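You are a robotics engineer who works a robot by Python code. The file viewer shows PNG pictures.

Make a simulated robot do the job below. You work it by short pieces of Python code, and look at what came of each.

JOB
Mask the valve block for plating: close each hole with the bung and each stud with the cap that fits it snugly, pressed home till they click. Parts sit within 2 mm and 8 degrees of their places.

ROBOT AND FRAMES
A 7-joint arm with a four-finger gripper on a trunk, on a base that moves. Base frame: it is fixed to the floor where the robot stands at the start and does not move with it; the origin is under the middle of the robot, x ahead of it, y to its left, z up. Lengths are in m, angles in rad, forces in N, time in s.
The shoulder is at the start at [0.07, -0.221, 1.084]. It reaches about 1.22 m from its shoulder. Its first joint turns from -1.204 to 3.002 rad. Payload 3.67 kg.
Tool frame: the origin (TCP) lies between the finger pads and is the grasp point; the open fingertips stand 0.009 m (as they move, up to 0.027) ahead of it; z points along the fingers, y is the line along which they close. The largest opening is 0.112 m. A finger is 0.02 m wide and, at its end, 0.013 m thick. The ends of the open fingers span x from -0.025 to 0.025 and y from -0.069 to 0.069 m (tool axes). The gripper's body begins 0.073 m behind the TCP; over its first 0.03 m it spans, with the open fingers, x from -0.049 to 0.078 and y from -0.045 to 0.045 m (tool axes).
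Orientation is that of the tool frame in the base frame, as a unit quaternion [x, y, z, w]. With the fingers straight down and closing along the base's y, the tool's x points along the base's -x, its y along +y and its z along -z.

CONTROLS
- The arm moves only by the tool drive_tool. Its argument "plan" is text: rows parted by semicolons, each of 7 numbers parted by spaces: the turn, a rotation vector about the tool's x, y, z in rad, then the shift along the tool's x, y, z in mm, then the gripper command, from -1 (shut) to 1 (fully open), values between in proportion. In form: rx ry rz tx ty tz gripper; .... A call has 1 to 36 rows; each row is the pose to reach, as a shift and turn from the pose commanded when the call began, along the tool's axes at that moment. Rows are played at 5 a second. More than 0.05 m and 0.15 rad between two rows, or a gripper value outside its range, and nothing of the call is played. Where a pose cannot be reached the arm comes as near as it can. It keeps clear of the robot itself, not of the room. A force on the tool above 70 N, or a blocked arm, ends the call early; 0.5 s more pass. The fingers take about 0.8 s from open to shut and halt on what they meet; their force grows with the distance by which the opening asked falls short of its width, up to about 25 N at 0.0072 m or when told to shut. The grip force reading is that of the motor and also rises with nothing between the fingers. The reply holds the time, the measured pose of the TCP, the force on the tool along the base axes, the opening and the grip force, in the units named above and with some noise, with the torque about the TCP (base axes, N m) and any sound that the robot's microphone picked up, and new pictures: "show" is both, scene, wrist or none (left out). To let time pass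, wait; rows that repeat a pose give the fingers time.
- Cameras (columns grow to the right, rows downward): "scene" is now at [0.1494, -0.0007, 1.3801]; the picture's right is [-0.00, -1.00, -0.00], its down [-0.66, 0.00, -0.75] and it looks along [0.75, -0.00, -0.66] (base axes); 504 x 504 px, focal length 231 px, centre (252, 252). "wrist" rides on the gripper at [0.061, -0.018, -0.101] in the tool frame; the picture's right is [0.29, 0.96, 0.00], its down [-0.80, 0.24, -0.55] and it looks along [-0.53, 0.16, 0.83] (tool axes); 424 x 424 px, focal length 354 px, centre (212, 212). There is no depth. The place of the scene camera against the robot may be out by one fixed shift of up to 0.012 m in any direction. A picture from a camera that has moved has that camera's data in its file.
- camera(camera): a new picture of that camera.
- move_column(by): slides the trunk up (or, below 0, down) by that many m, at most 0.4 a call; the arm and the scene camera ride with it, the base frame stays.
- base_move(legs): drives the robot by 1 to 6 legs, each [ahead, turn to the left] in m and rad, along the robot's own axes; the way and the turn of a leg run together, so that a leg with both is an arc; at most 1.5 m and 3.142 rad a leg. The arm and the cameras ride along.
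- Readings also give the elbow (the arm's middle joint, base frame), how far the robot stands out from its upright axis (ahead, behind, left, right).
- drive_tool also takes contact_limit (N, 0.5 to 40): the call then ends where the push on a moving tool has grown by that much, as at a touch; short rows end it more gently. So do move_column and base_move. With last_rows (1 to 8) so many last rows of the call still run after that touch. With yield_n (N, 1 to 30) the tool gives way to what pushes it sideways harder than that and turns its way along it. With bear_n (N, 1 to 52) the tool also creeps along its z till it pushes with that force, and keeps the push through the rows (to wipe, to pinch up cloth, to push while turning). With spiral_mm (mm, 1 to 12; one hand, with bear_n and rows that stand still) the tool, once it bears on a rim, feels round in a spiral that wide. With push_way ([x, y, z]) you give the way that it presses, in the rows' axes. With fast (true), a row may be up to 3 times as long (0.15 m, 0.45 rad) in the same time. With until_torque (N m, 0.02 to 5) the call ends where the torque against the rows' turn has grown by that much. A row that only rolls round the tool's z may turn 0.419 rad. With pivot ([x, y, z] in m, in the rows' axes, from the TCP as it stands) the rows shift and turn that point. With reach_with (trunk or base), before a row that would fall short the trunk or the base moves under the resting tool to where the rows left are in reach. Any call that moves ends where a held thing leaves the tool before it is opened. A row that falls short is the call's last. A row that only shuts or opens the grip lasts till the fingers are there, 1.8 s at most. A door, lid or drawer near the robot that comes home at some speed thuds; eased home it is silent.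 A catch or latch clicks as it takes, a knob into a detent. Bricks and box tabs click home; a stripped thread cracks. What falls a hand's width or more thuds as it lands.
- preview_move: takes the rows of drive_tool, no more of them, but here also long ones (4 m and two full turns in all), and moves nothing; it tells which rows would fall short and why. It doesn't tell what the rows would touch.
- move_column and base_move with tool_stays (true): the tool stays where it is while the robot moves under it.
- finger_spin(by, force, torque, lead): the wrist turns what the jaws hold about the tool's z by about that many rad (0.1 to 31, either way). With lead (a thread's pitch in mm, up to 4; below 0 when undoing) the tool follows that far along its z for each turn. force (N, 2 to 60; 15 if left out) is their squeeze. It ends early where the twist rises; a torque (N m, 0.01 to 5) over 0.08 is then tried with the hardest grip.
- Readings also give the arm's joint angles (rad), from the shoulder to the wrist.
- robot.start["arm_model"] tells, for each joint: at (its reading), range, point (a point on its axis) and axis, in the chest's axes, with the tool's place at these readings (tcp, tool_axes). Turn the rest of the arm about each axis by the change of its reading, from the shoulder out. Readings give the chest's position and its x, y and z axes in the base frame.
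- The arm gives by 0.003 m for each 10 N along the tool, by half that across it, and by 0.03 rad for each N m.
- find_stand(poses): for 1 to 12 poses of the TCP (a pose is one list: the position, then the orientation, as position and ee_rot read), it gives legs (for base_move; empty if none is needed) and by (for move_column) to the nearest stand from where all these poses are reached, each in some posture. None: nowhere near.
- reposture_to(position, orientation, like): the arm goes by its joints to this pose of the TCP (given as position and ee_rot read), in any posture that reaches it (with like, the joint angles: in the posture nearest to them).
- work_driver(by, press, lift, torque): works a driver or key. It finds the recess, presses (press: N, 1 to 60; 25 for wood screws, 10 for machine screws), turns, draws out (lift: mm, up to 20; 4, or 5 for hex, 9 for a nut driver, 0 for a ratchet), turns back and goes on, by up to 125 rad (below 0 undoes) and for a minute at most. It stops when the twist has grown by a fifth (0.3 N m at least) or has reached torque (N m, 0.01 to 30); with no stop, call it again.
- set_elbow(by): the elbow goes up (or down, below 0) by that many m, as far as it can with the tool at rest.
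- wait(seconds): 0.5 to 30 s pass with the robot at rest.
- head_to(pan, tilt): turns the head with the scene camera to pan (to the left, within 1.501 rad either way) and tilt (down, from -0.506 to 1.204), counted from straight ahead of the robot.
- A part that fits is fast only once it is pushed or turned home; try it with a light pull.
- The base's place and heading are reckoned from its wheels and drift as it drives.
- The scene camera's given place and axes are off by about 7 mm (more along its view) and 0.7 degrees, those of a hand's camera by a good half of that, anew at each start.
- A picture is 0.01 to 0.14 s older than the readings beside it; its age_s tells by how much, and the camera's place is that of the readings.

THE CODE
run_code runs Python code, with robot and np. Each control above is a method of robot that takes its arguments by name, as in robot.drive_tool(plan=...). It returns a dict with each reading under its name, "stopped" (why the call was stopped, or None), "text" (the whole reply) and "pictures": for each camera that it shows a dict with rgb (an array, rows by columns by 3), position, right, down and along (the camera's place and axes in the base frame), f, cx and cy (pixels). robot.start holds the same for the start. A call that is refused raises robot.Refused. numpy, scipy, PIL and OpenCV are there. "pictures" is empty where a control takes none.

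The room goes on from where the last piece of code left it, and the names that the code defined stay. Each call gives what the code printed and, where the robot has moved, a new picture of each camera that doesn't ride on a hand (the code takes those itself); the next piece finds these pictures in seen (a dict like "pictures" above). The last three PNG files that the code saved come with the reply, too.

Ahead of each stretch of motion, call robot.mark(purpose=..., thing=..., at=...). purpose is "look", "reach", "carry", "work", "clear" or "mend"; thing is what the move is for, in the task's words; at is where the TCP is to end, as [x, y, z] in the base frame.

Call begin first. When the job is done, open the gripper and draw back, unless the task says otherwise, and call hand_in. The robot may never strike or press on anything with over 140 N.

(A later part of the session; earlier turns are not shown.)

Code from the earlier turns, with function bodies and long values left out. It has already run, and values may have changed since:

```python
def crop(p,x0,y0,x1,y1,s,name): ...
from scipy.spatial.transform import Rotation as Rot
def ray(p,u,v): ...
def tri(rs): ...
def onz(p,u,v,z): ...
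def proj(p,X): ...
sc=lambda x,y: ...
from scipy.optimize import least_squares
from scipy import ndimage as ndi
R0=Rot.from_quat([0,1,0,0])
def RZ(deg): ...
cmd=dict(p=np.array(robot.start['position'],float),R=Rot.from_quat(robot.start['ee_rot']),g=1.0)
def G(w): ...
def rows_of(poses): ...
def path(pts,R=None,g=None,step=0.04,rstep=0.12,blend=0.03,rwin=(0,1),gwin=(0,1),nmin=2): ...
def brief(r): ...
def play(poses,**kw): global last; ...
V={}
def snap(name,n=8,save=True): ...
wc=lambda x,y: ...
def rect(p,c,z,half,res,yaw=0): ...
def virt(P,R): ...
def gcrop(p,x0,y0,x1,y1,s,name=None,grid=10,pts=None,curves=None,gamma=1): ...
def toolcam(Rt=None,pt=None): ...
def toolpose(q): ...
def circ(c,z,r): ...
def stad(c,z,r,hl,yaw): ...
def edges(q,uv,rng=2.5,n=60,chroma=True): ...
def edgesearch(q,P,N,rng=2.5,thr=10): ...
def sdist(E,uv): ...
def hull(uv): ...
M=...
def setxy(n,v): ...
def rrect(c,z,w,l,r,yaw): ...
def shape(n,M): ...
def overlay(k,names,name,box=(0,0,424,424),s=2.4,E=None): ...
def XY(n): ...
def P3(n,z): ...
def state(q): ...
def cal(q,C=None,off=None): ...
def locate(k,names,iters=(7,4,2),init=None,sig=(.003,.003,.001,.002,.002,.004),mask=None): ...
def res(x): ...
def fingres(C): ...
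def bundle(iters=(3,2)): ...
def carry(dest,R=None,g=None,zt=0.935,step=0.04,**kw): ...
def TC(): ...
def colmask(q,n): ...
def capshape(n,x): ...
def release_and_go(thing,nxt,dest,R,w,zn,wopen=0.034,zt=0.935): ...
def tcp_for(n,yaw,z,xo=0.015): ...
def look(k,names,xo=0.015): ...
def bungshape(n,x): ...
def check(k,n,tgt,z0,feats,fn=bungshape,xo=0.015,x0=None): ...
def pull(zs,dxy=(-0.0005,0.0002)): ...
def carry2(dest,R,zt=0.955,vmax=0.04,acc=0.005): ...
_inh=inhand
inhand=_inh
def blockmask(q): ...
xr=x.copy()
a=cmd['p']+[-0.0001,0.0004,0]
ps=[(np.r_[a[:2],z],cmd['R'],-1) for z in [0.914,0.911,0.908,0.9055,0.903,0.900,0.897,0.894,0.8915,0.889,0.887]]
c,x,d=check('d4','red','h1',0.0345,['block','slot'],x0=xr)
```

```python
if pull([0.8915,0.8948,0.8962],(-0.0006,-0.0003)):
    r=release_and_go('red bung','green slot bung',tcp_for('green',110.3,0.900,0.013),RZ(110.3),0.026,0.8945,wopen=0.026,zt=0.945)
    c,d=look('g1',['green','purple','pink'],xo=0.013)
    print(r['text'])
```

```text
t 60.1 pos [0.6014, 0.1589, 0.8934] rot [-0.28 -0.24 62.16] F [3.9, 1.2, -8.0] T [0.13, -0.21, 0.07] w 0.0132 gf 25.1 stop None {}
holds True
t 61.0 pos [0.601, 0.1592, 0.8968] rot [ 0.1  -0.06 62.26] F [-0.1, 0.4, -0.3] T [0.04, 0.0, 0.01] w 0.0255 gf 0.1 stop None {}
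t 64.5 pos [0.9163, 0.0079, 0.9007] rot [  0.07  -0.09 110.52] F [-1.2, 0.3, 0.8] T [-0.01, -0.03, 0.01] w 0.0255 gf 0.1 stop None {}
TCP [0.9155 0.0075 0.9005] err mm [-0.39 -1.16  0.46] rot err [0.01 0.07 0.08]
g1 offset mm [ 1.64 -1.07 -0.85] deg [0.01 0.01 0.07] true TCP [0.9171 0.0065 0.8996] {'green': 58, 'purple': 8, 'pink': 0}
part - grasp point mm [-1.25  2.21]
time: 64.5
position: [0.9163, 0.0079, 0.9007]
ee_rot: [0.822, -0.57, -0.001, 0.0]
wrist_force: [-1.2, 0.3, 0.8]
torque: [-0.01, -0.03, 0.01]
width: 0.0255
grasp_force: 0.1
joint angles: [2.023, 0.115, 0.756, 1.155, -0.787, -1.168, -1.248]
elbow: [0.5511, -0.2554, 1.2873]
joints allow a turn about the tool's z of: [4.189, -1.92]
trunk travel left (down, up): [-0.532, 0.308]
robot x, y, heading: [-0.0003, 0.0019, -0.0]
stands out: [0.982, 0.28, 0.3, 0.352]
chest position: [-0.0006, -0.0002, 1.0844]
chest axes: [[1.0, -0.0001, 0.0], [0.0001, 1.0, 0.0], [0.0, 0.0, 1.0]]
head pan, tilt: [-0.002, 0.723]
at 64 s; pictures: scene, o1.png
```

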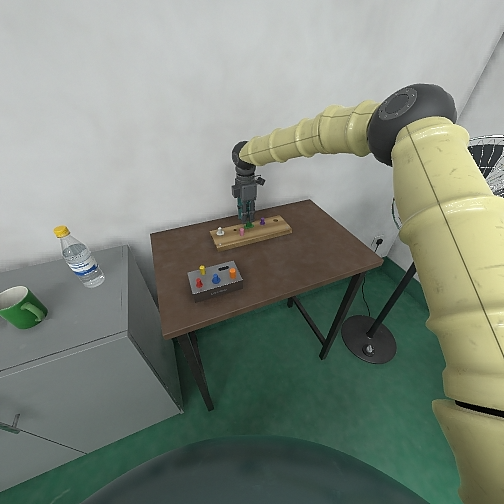

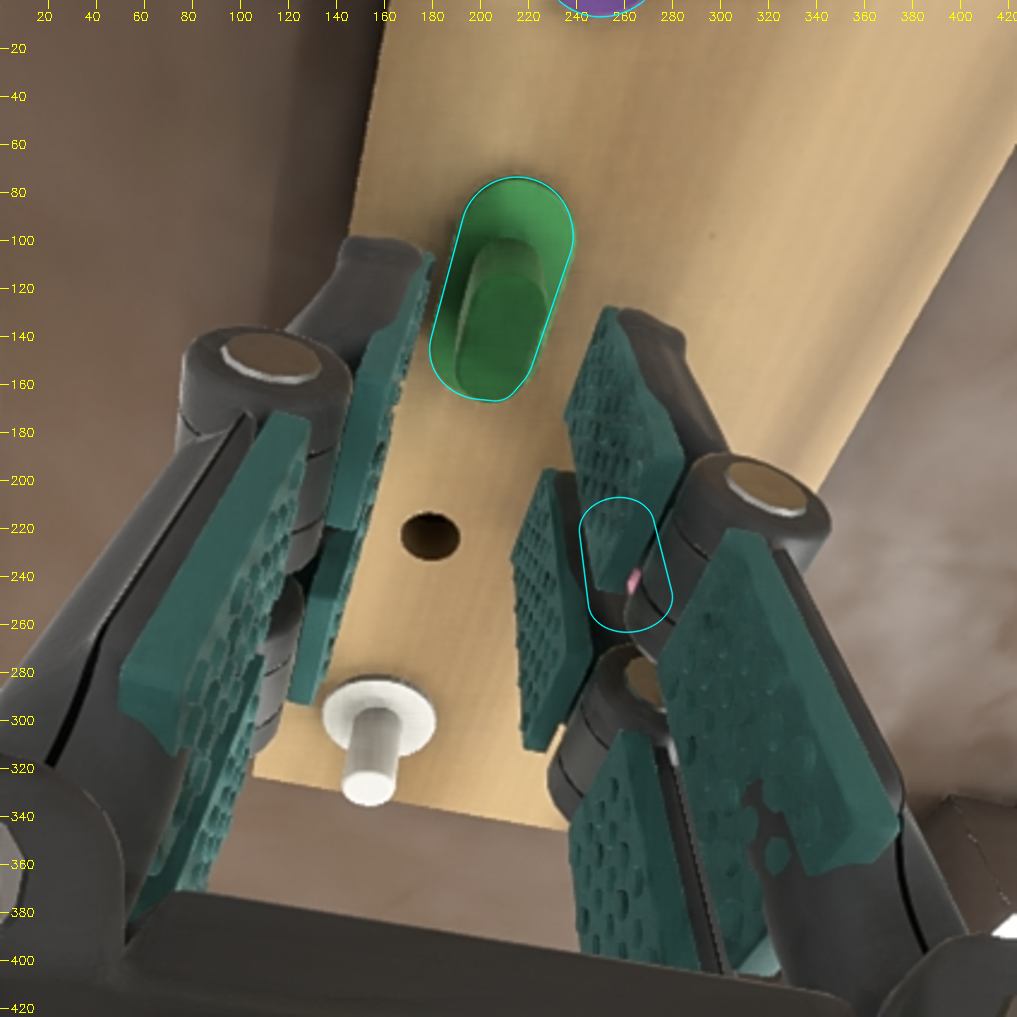

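```python
tgt=np.r_[cmd['p'][:2]+[-0.0007,0.0017],0.8722]
robot.mark(purpose='reach',thing='green slot bung',at=tgt.tolist())
ps=path([tgt],g=G(0.023),step=0.008)
ps+=[(tgt,cmd['R'],G(0.016)),(tgt,cmd['R'],-1)]
r=play(ps)
q=snap('g2');state(q);x=inhand('g2','green',0.034,bungshape,x0=np.array([-.002,0,.034,0,0]),sig=(.002,.0006,.001,.01,.02))
```

```text
t 66.6 pos [0.9144, 0.0114, 0.8725] rot [  0.29  -0.22 110.36] F [-0.6, -0.8, 1.2] T [-0.04, 0.01, -0.05] w 0.0131 gf 24.8 stop None {}
TCP [0.9158 0.0113 0.8727] err mm [0.65 0.86 0.52] rot err [0.09 0.21 0.1 ]
g2 green in tool mm [ 0.99 -0.22 32.77] tilt [0.3 0. ] 55
at 67 s; pictures: scene, g2.png, c1.png
```

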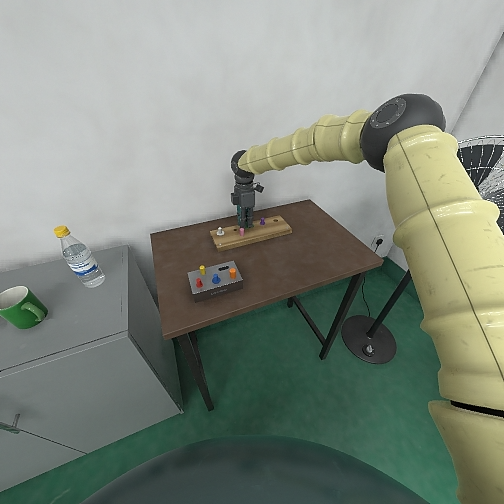

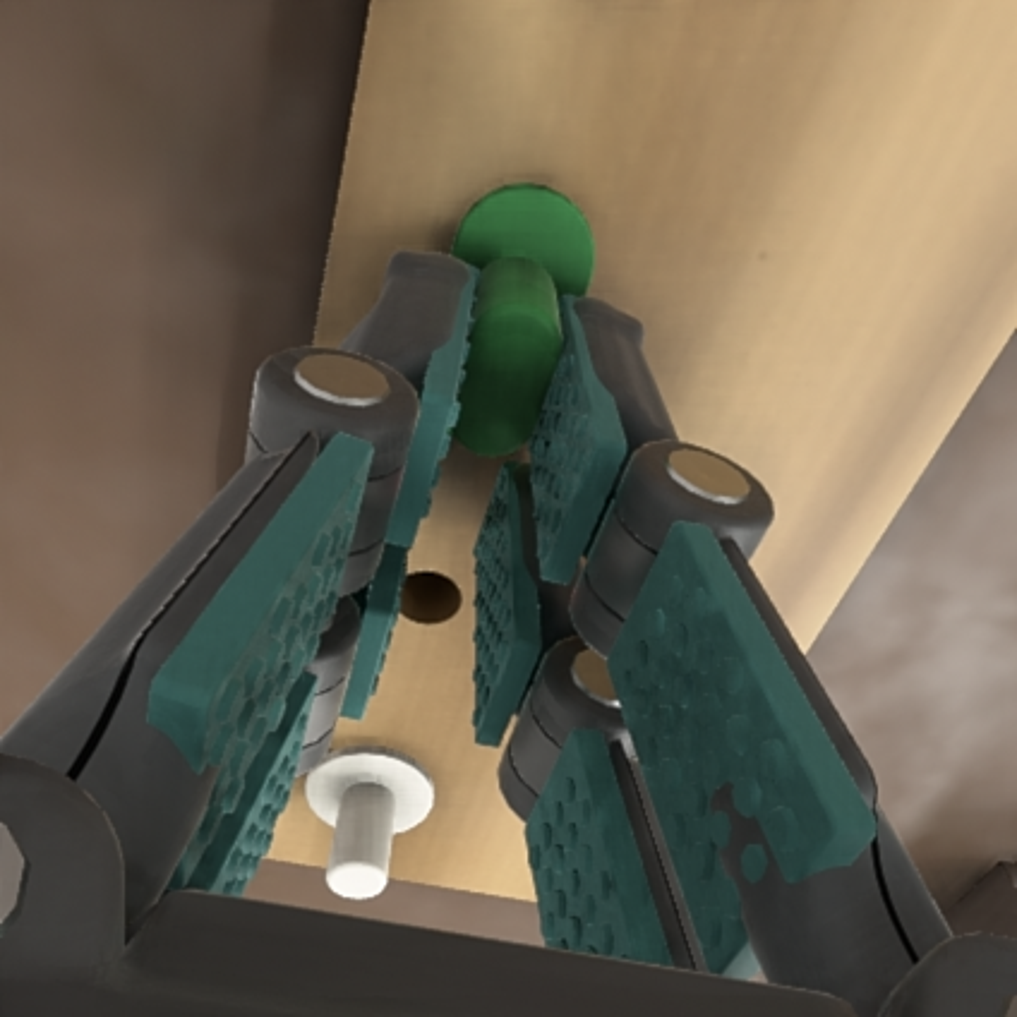

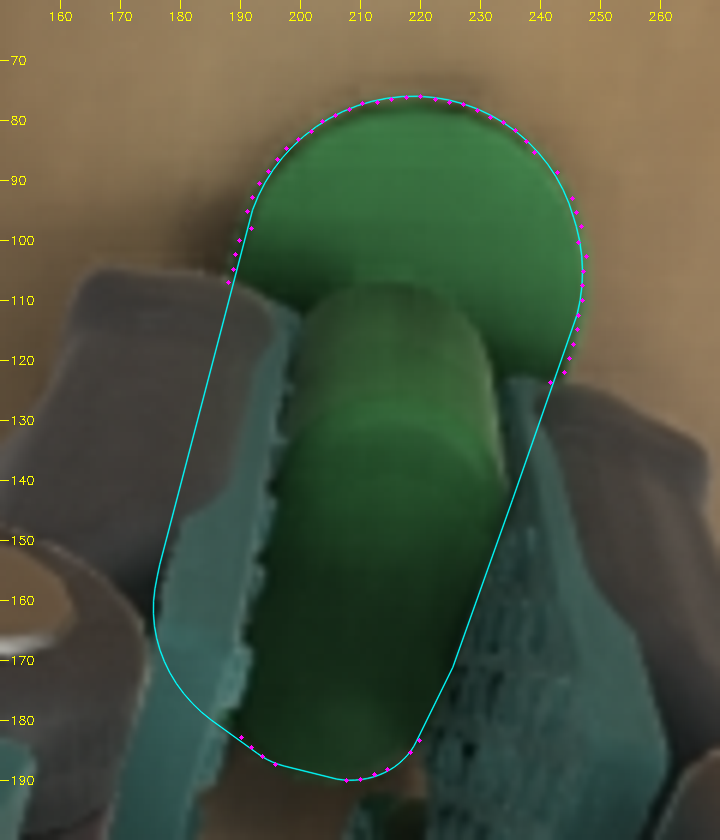

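```python
M.update(r_green=0.0108,l_green=0.011,gw=0.0058,gl=0.0106)
x=inhand('g2','green',0.034,bungshape,x0=np.array([0,0,.0343,0,0]),sig=(.002,.0006,.0006,.01,.02),name='c2.png');xg=x.copy()
robot.mark(purpose='carry',thing='green slot bung',at=tcp_for('slot',110,0.893,0.015+x[0]).tolist())
r=carry2(tcp_for('slot',109.9,0.916,0.015+x[0])+[0.0008,-0.0003,0],RZ(109.9))
c,x,d=check('g3','green','slot',0.0343,['block','slot'],x0=xg)
print('yaw',np.degrees((c['Rt']*R0.inv()).as_euler('xyz')))
```

```text
g2 green in tool mm [ 0.67  0.01 34.46] tilt [-0.2  0.4] 53
t 70.7 pos [0.6567, 0.0934, 0.9184] rot [  0.07  -0.09 109.95] F [-0.6, -0.6, 0.3] T [-0.01, 0.05, -0.02] w 0.0131 gf 25.0 stop None {}
TCP [0.658  0.093  0.9174] err mm [-0.7  -0.23  1.39] rot err [-0.03 -0.12  0.04]
g3 offset mm [-0.28 -0.34  0.2 ] deg [-0.07 -0.01  0.15] true TCP [0.6577 0.0927 0.9176] {'block': 97, 'slot': 7}
g3 green in tool mm [ 0.75  0.07 34.43] tilt [-0.7  0.8] 56
flange - hole, mm [-0.09 -1.01 24.46]
yaw [ -0.0881   0.1423 110.0899]
at 71 s; pictures: scene, c2.png, o1.png, c1.png
```

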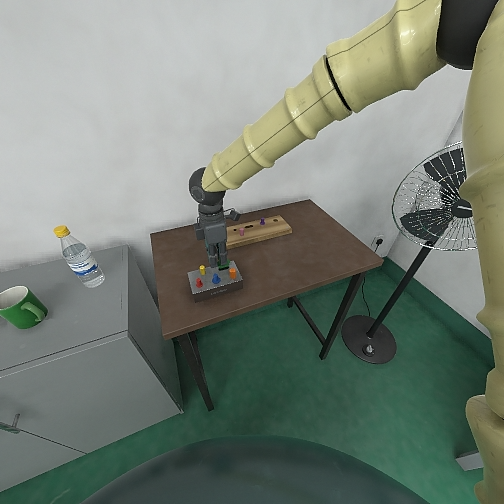

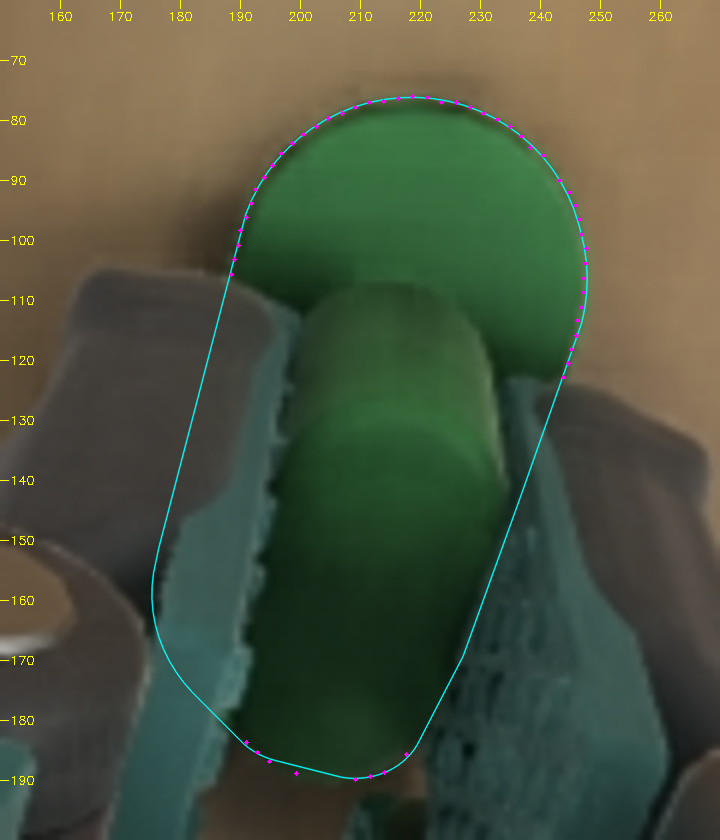

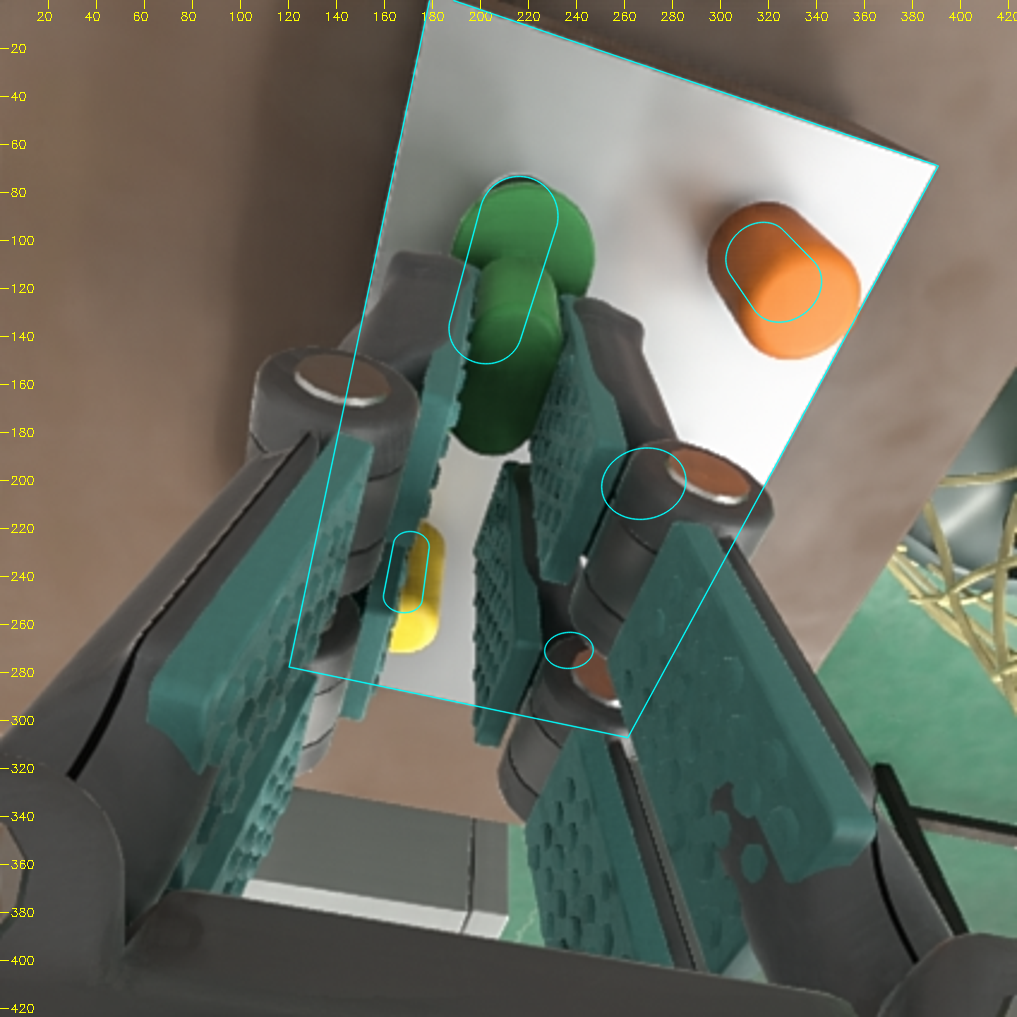

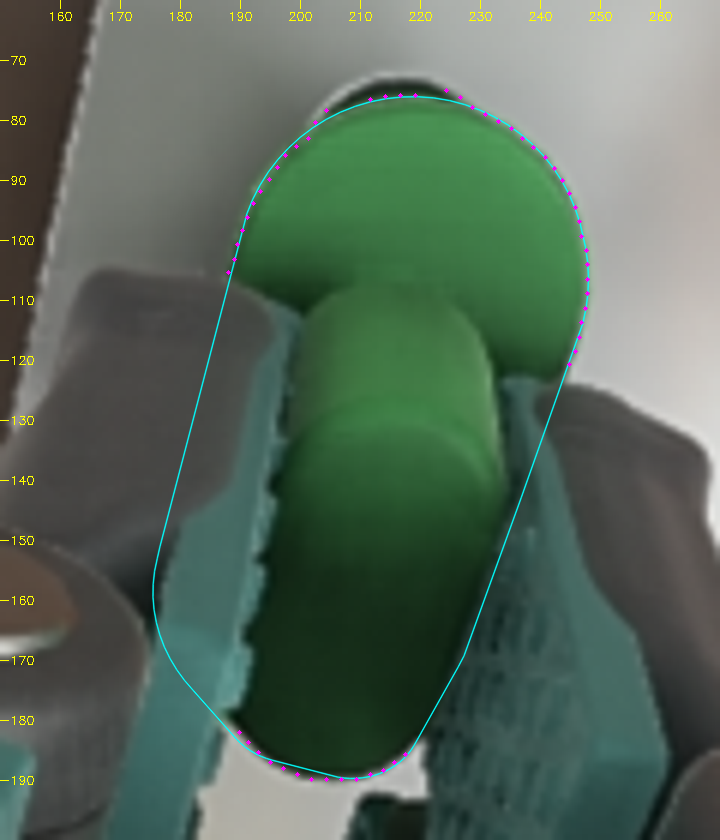

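```python
r=play(path([cmd['p']+[0.0,0.0005,-0.006]],step=0.006))
c,x,d=check('g4','green','slot',0.0343,['block','slot'],x0=xg)
if np.linalg.norm(d[:2])<0.0014:
    robot.mark(purpose='work',thing='green slot bung',at=tcp_for('slot',110,0.893,0.0157).tolist())
    a=cmd['p'][:2]-0.7*d[:2]
    ps=[(np.r_[a,z],cmd['R'],-1) for z in [0.908,0.9055,0.903,0.900,0.897,0.894,0.8915,0.889,0.8865]]
    r=play(ps,contact_limit=24)
    c,x,d=check('g5','green','slot',0.0343,['block'],x0=xg)
```

```text
t 71.5 pos [0.6566, 0.0955, 0.9089] rot [  0.07  -0.09 109.95] F [-0.1, 0.1, -0.4] T [0.01, -0.03, 0.0] w 0.0131 gf 24.6 stop None {}
TCP [0.6576 0.0944 0.9089] err mm [-1.14  0.6  -1.12] rot err [ 0.02 -0.07 -0.01]
g4 offset mm [-0.11 -0.07  0.61] deg [-0.09 -0.01  0.2 ] true TCP [0.6574 0.0943 0.9095] {'block': 93, 'slot': 3}
g4 green in tool mm [ 0.91 -0.01 34.13] tilt [-0.5  0.7] 59
flange - hole, mm [-0.26  0.49 16.63]
t 73.5 pos [0.6573, 0.0945, 0.8953] rot [  0.06   0.32 109.79] F [-3.6, -1.4, 18.9] T [-0.18, 0.13, -0.04] w 0.0131 gf 24.3 stop None {'heard': 'snap'}
TCP [0.6573 0.0942 0.8943] err mm [-1.54  0.72  7.75] rot err [-0.22 -0.22 -0.02]
g5 offset mm [ 0.45 -0.44  0.09] deg [-0.11 -0.01  0.19] true TCP [0.6578 0.0937 0.8943] {'block': 97}
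g5 green in tool mm [ 0.79  0.03 34.07] tilt [-0.8  0.8] 56
flange - hole, mm [ 0.09 -0.17  1.63]
at 74 s; pictures: scene, o1.png, c1.png
```

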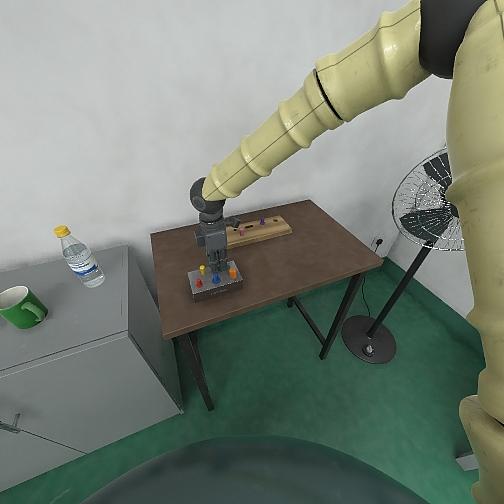

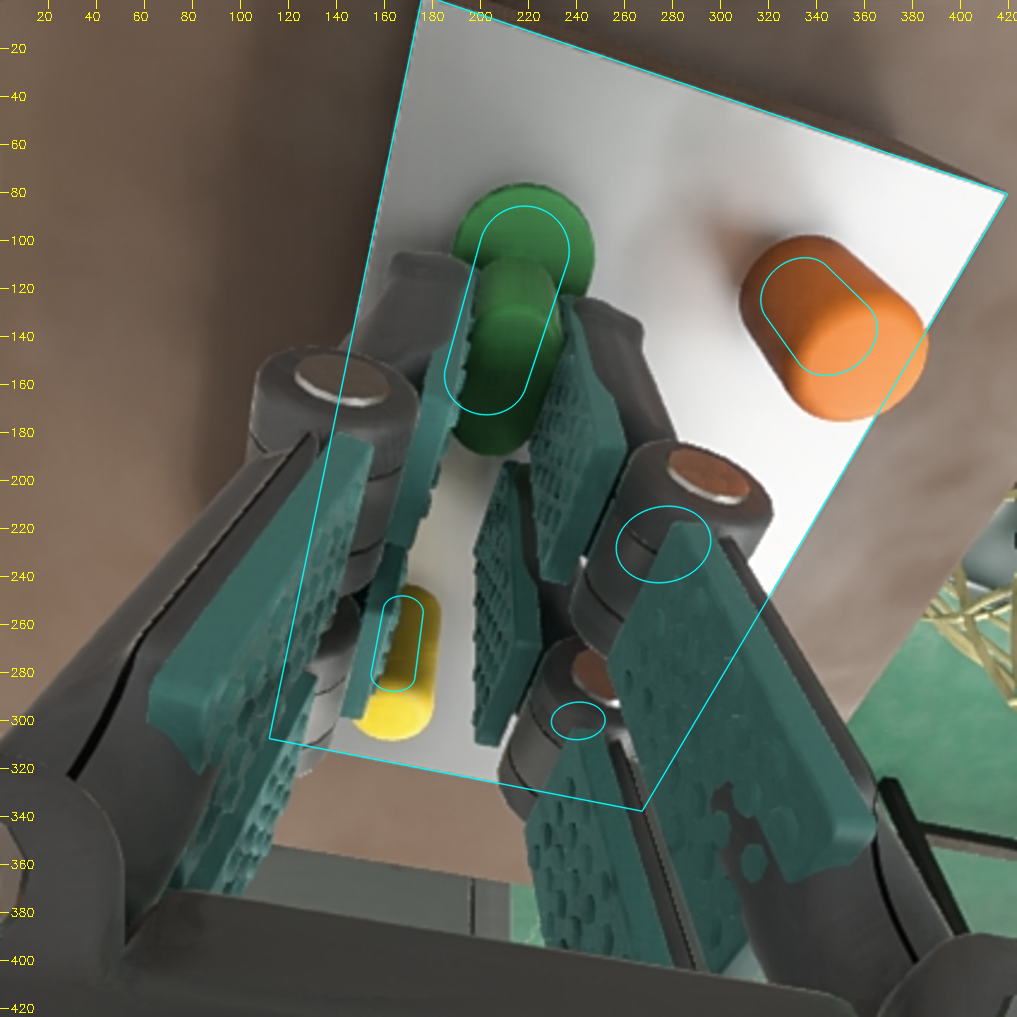

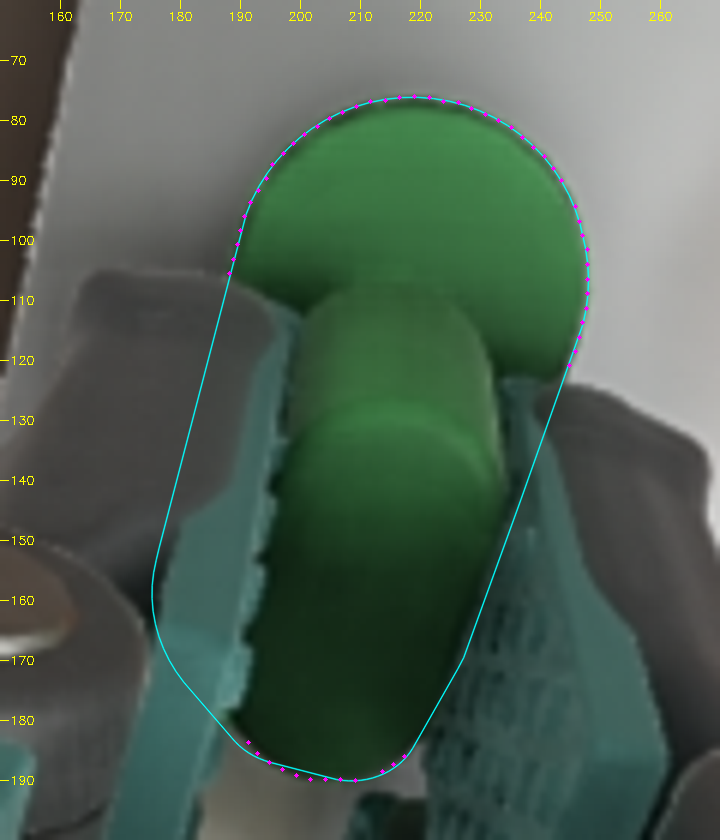

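```python
r=play([(cmd['p']+[-0.0005,0,-0.003],cmd['R'],-1)])
c,x,d=check('g6','green','slot',0.0343,['block'],x0=xg)
ok=pull([0.889,0.894,0.8968],(-0.0001,0))
c,x,d=check('g7','green','slot',0.0343,['block'],x0=xg)
```

```text
t 73.9 pos [0.6572, 0.0945, 0.8951] rot [ -0.08   0.51 109.95] F [-1.9, -1.3, 24.6] T [-0.34, -0.01, -0.02] w 0.0131 gf 24.9 stop None {}
TCP [0.6573 0.0929 0.8948] err mm [-1.09 -0.49 11.29] rot err [-0.34 -0.32 -0.01]
g6 offset mm [ 0.54  0.72 -0.49] deg [-0.04 -0.01  0.15] true TCP [0.6578 0.0937 0.8943] {'block': 99}
g6 green in tool mm [ 0.76  0.04 34.12] tilt [-0.8  0.8] 56
flange - hole, mm [ 0.17 -0.22  1.58]
t 74.7 pos [0.6574, 0.0943, 0.8953] rot [  0.19   0.13 110.11] F [-0.8, -0.1, -7.5] T [0.12, -0.01, 0.0] w 0.0131 gf 24.9 stop None {}
holds True
TCP [0.658  0.0941 0.8946] err mm [-0.25  0.65 -2.19] rot err [-0.1  0.   0.1]
g7 offset mm [-0.   -0.56 -0.5 ] deg [-0.14 -0.02  0.09] true TCP [0.658  0.0935 0.8941] {'block': 99}
g7 green in tool mm [ 0.72  0.05 34.18] tilt [-0.8  0.7] 57
flange - hole, mm [ 0.16 -0.25  1.25]
at 75 s; pictures: scene, o1.png, c1.png
```

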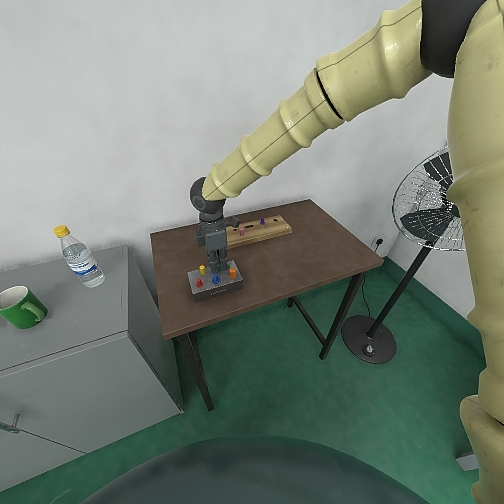

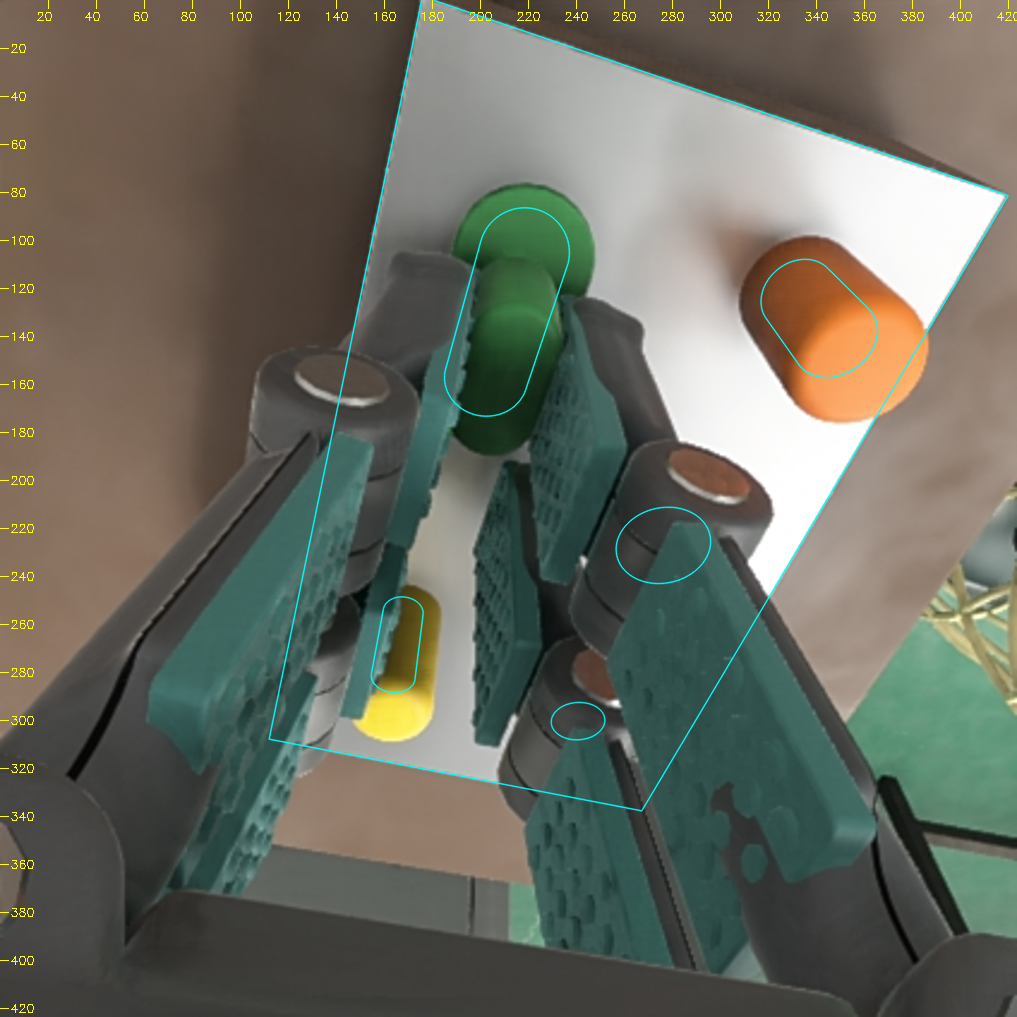

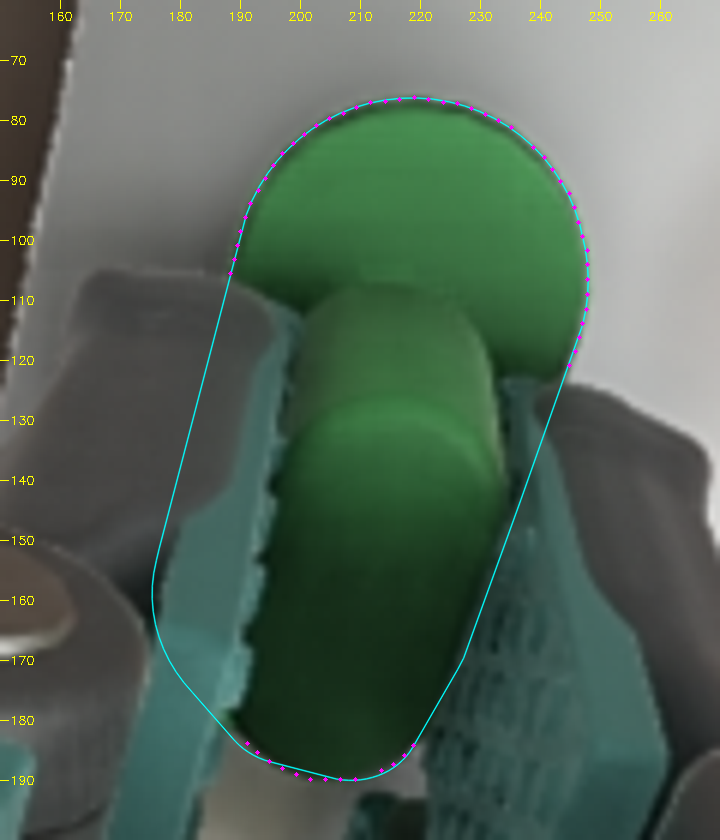

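```python
a=cmd['p'].copy();a[2]=0.8948
dest=[0.695,0.025,0.99]
robot.mark(purpose='clear',thing='green slot bung',at=dest)
play([(a,cmd['R'],G(0.024)),(a+[0,0,0.0005],cmd['R'],G(0.024))])
r=play(path([[a[0],a[1],0.965],dest],None,1.0,step=0.025,blend=0.03,gwin=(0.3,1)))
q=snap('f1',12)
sp=[robot.camera(camera='scene')['pictures']['scene'] for i in range(8)]
gcrop(np.mean([s['rgb'] for s in sp],0).astype(np.uint8),170,200,310,320,7,'a.png');
```

```text
t 75.3 pos [0.6577, 0.0944, 0.8974] rot [  0.23  -0.12 109.95] F [0.2, 0.8, 0.1] T [0.0, -0.02, 0.02] w 0.0241 gf 0.0 stop None {}
t 77.4 pos [0.6961, 0.0246, 0.9904] rot [  0.     0.   109.95] F [-0.6, 0.3, -0.4] T [-0.03, -0.02, -0.01] w 0.1118 gf 0.0 stop None {}
at 77 s; pictures: scene, f1.png, a.png
```

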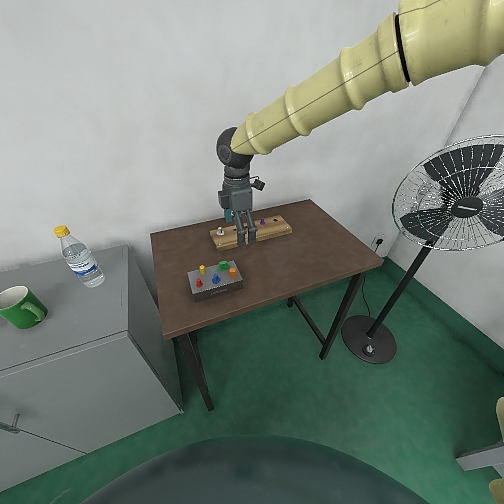

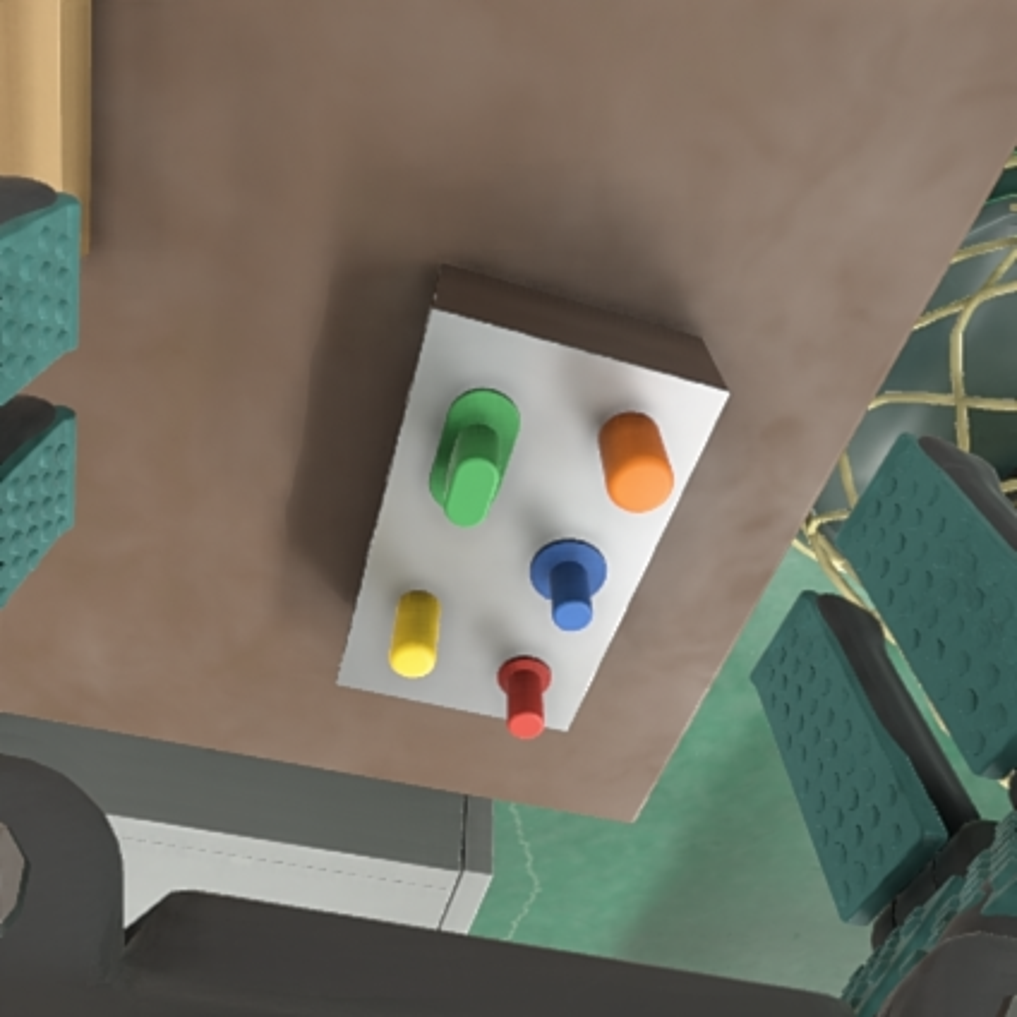

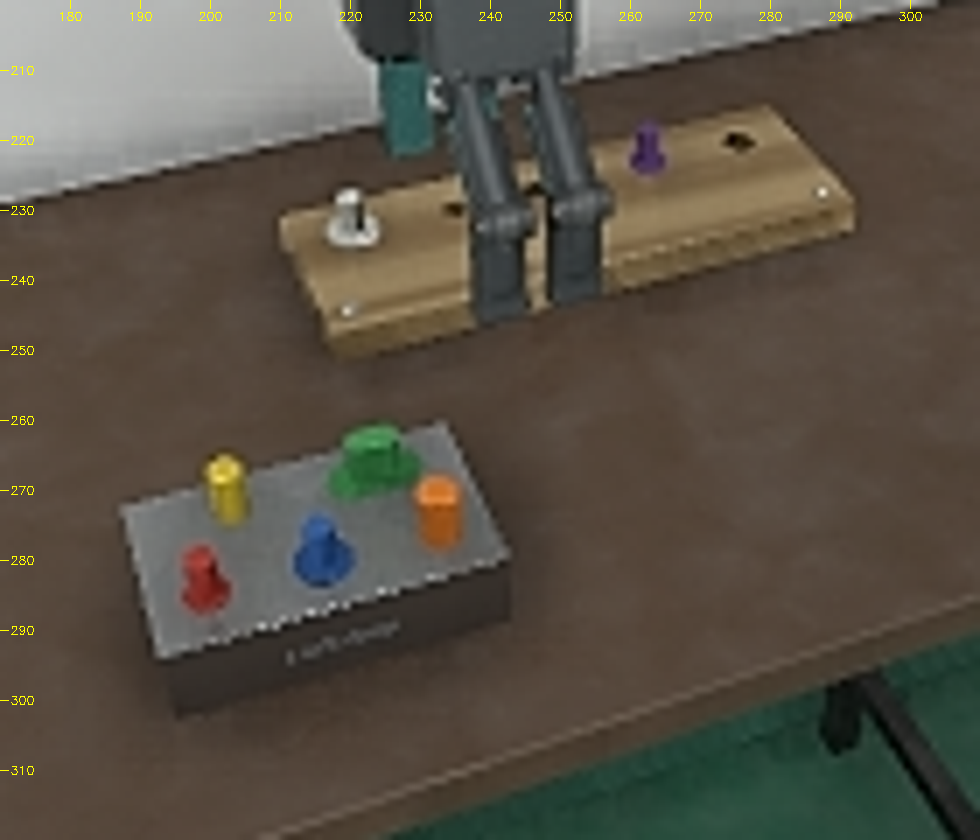

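```python
c=locate('f1',['block'],iters=(4,2))
cur=[]
for n,t in dict(orange='s2',yellow='s1',blue='h2',red='h1',green='slot').items():
    S=shape(n,M)-P3(n,M['zr'])+P3(t,M['zb']);x=np.zeros(3)
    for rng in (3,1.5):
        E=edges(V['f1'],proj(c,S+x),rng)
        x=least_squares(lambda x:np.r_[sdist(E,proj(c,S+x))/0.5,x[:2]/0.0001],x,x_scale=.001,loss='soft_l1').x
    print(n,(x*1000).round(2));cur.append(hull(proj(c,S)))
gcrop(V['f1'],130,120,310,320,5,'c1.png',curves=cur);
```

```text
f1 offset mm [-0.17 -0.98 -0.95] deg [-0.09 -0.03  0.03] true TCP [0.6967 0.0248 0.9893] {'block': 158}
orange [0.03 0.01 0.84]
yellow [-0.08 -0.03  1.11]
blue [0.04 0.04 0.3 ]
red [-0.05 -0.05  1.16]
green [0.15 0.02 0.62]
at 77 s; pictures: c1.png
```

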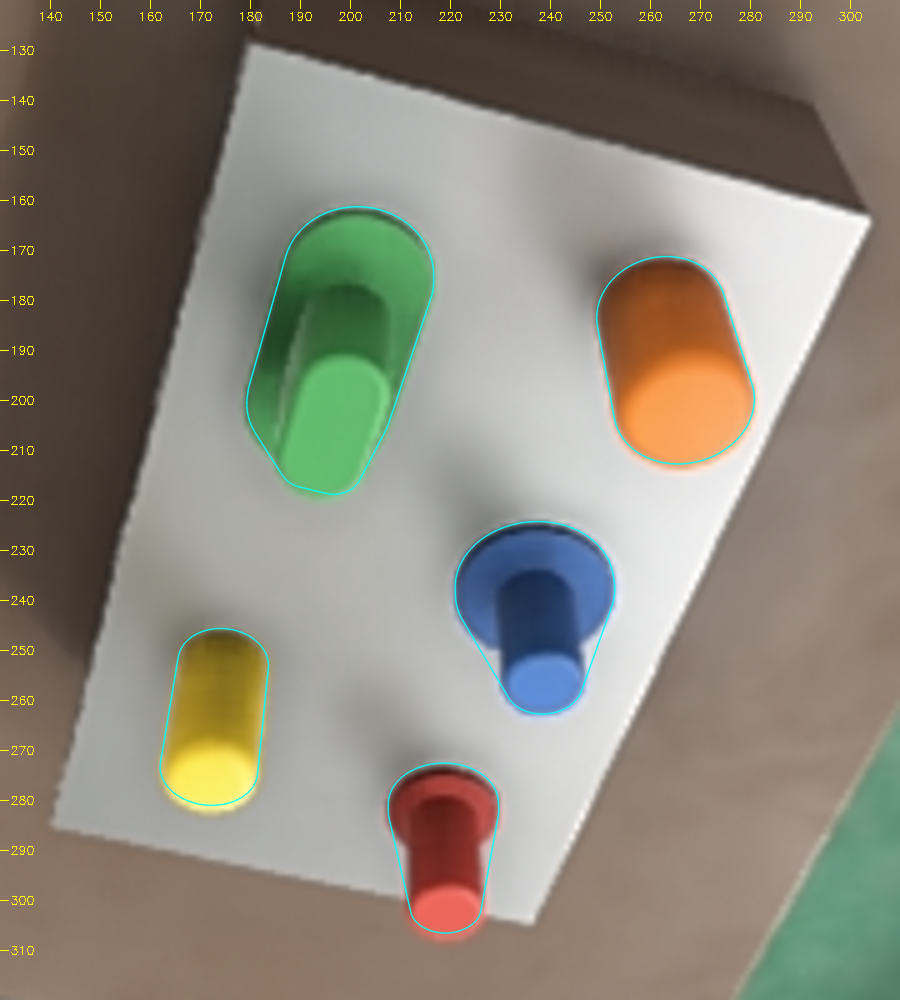

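Request:
hand_in()

```text
Handed in.
```

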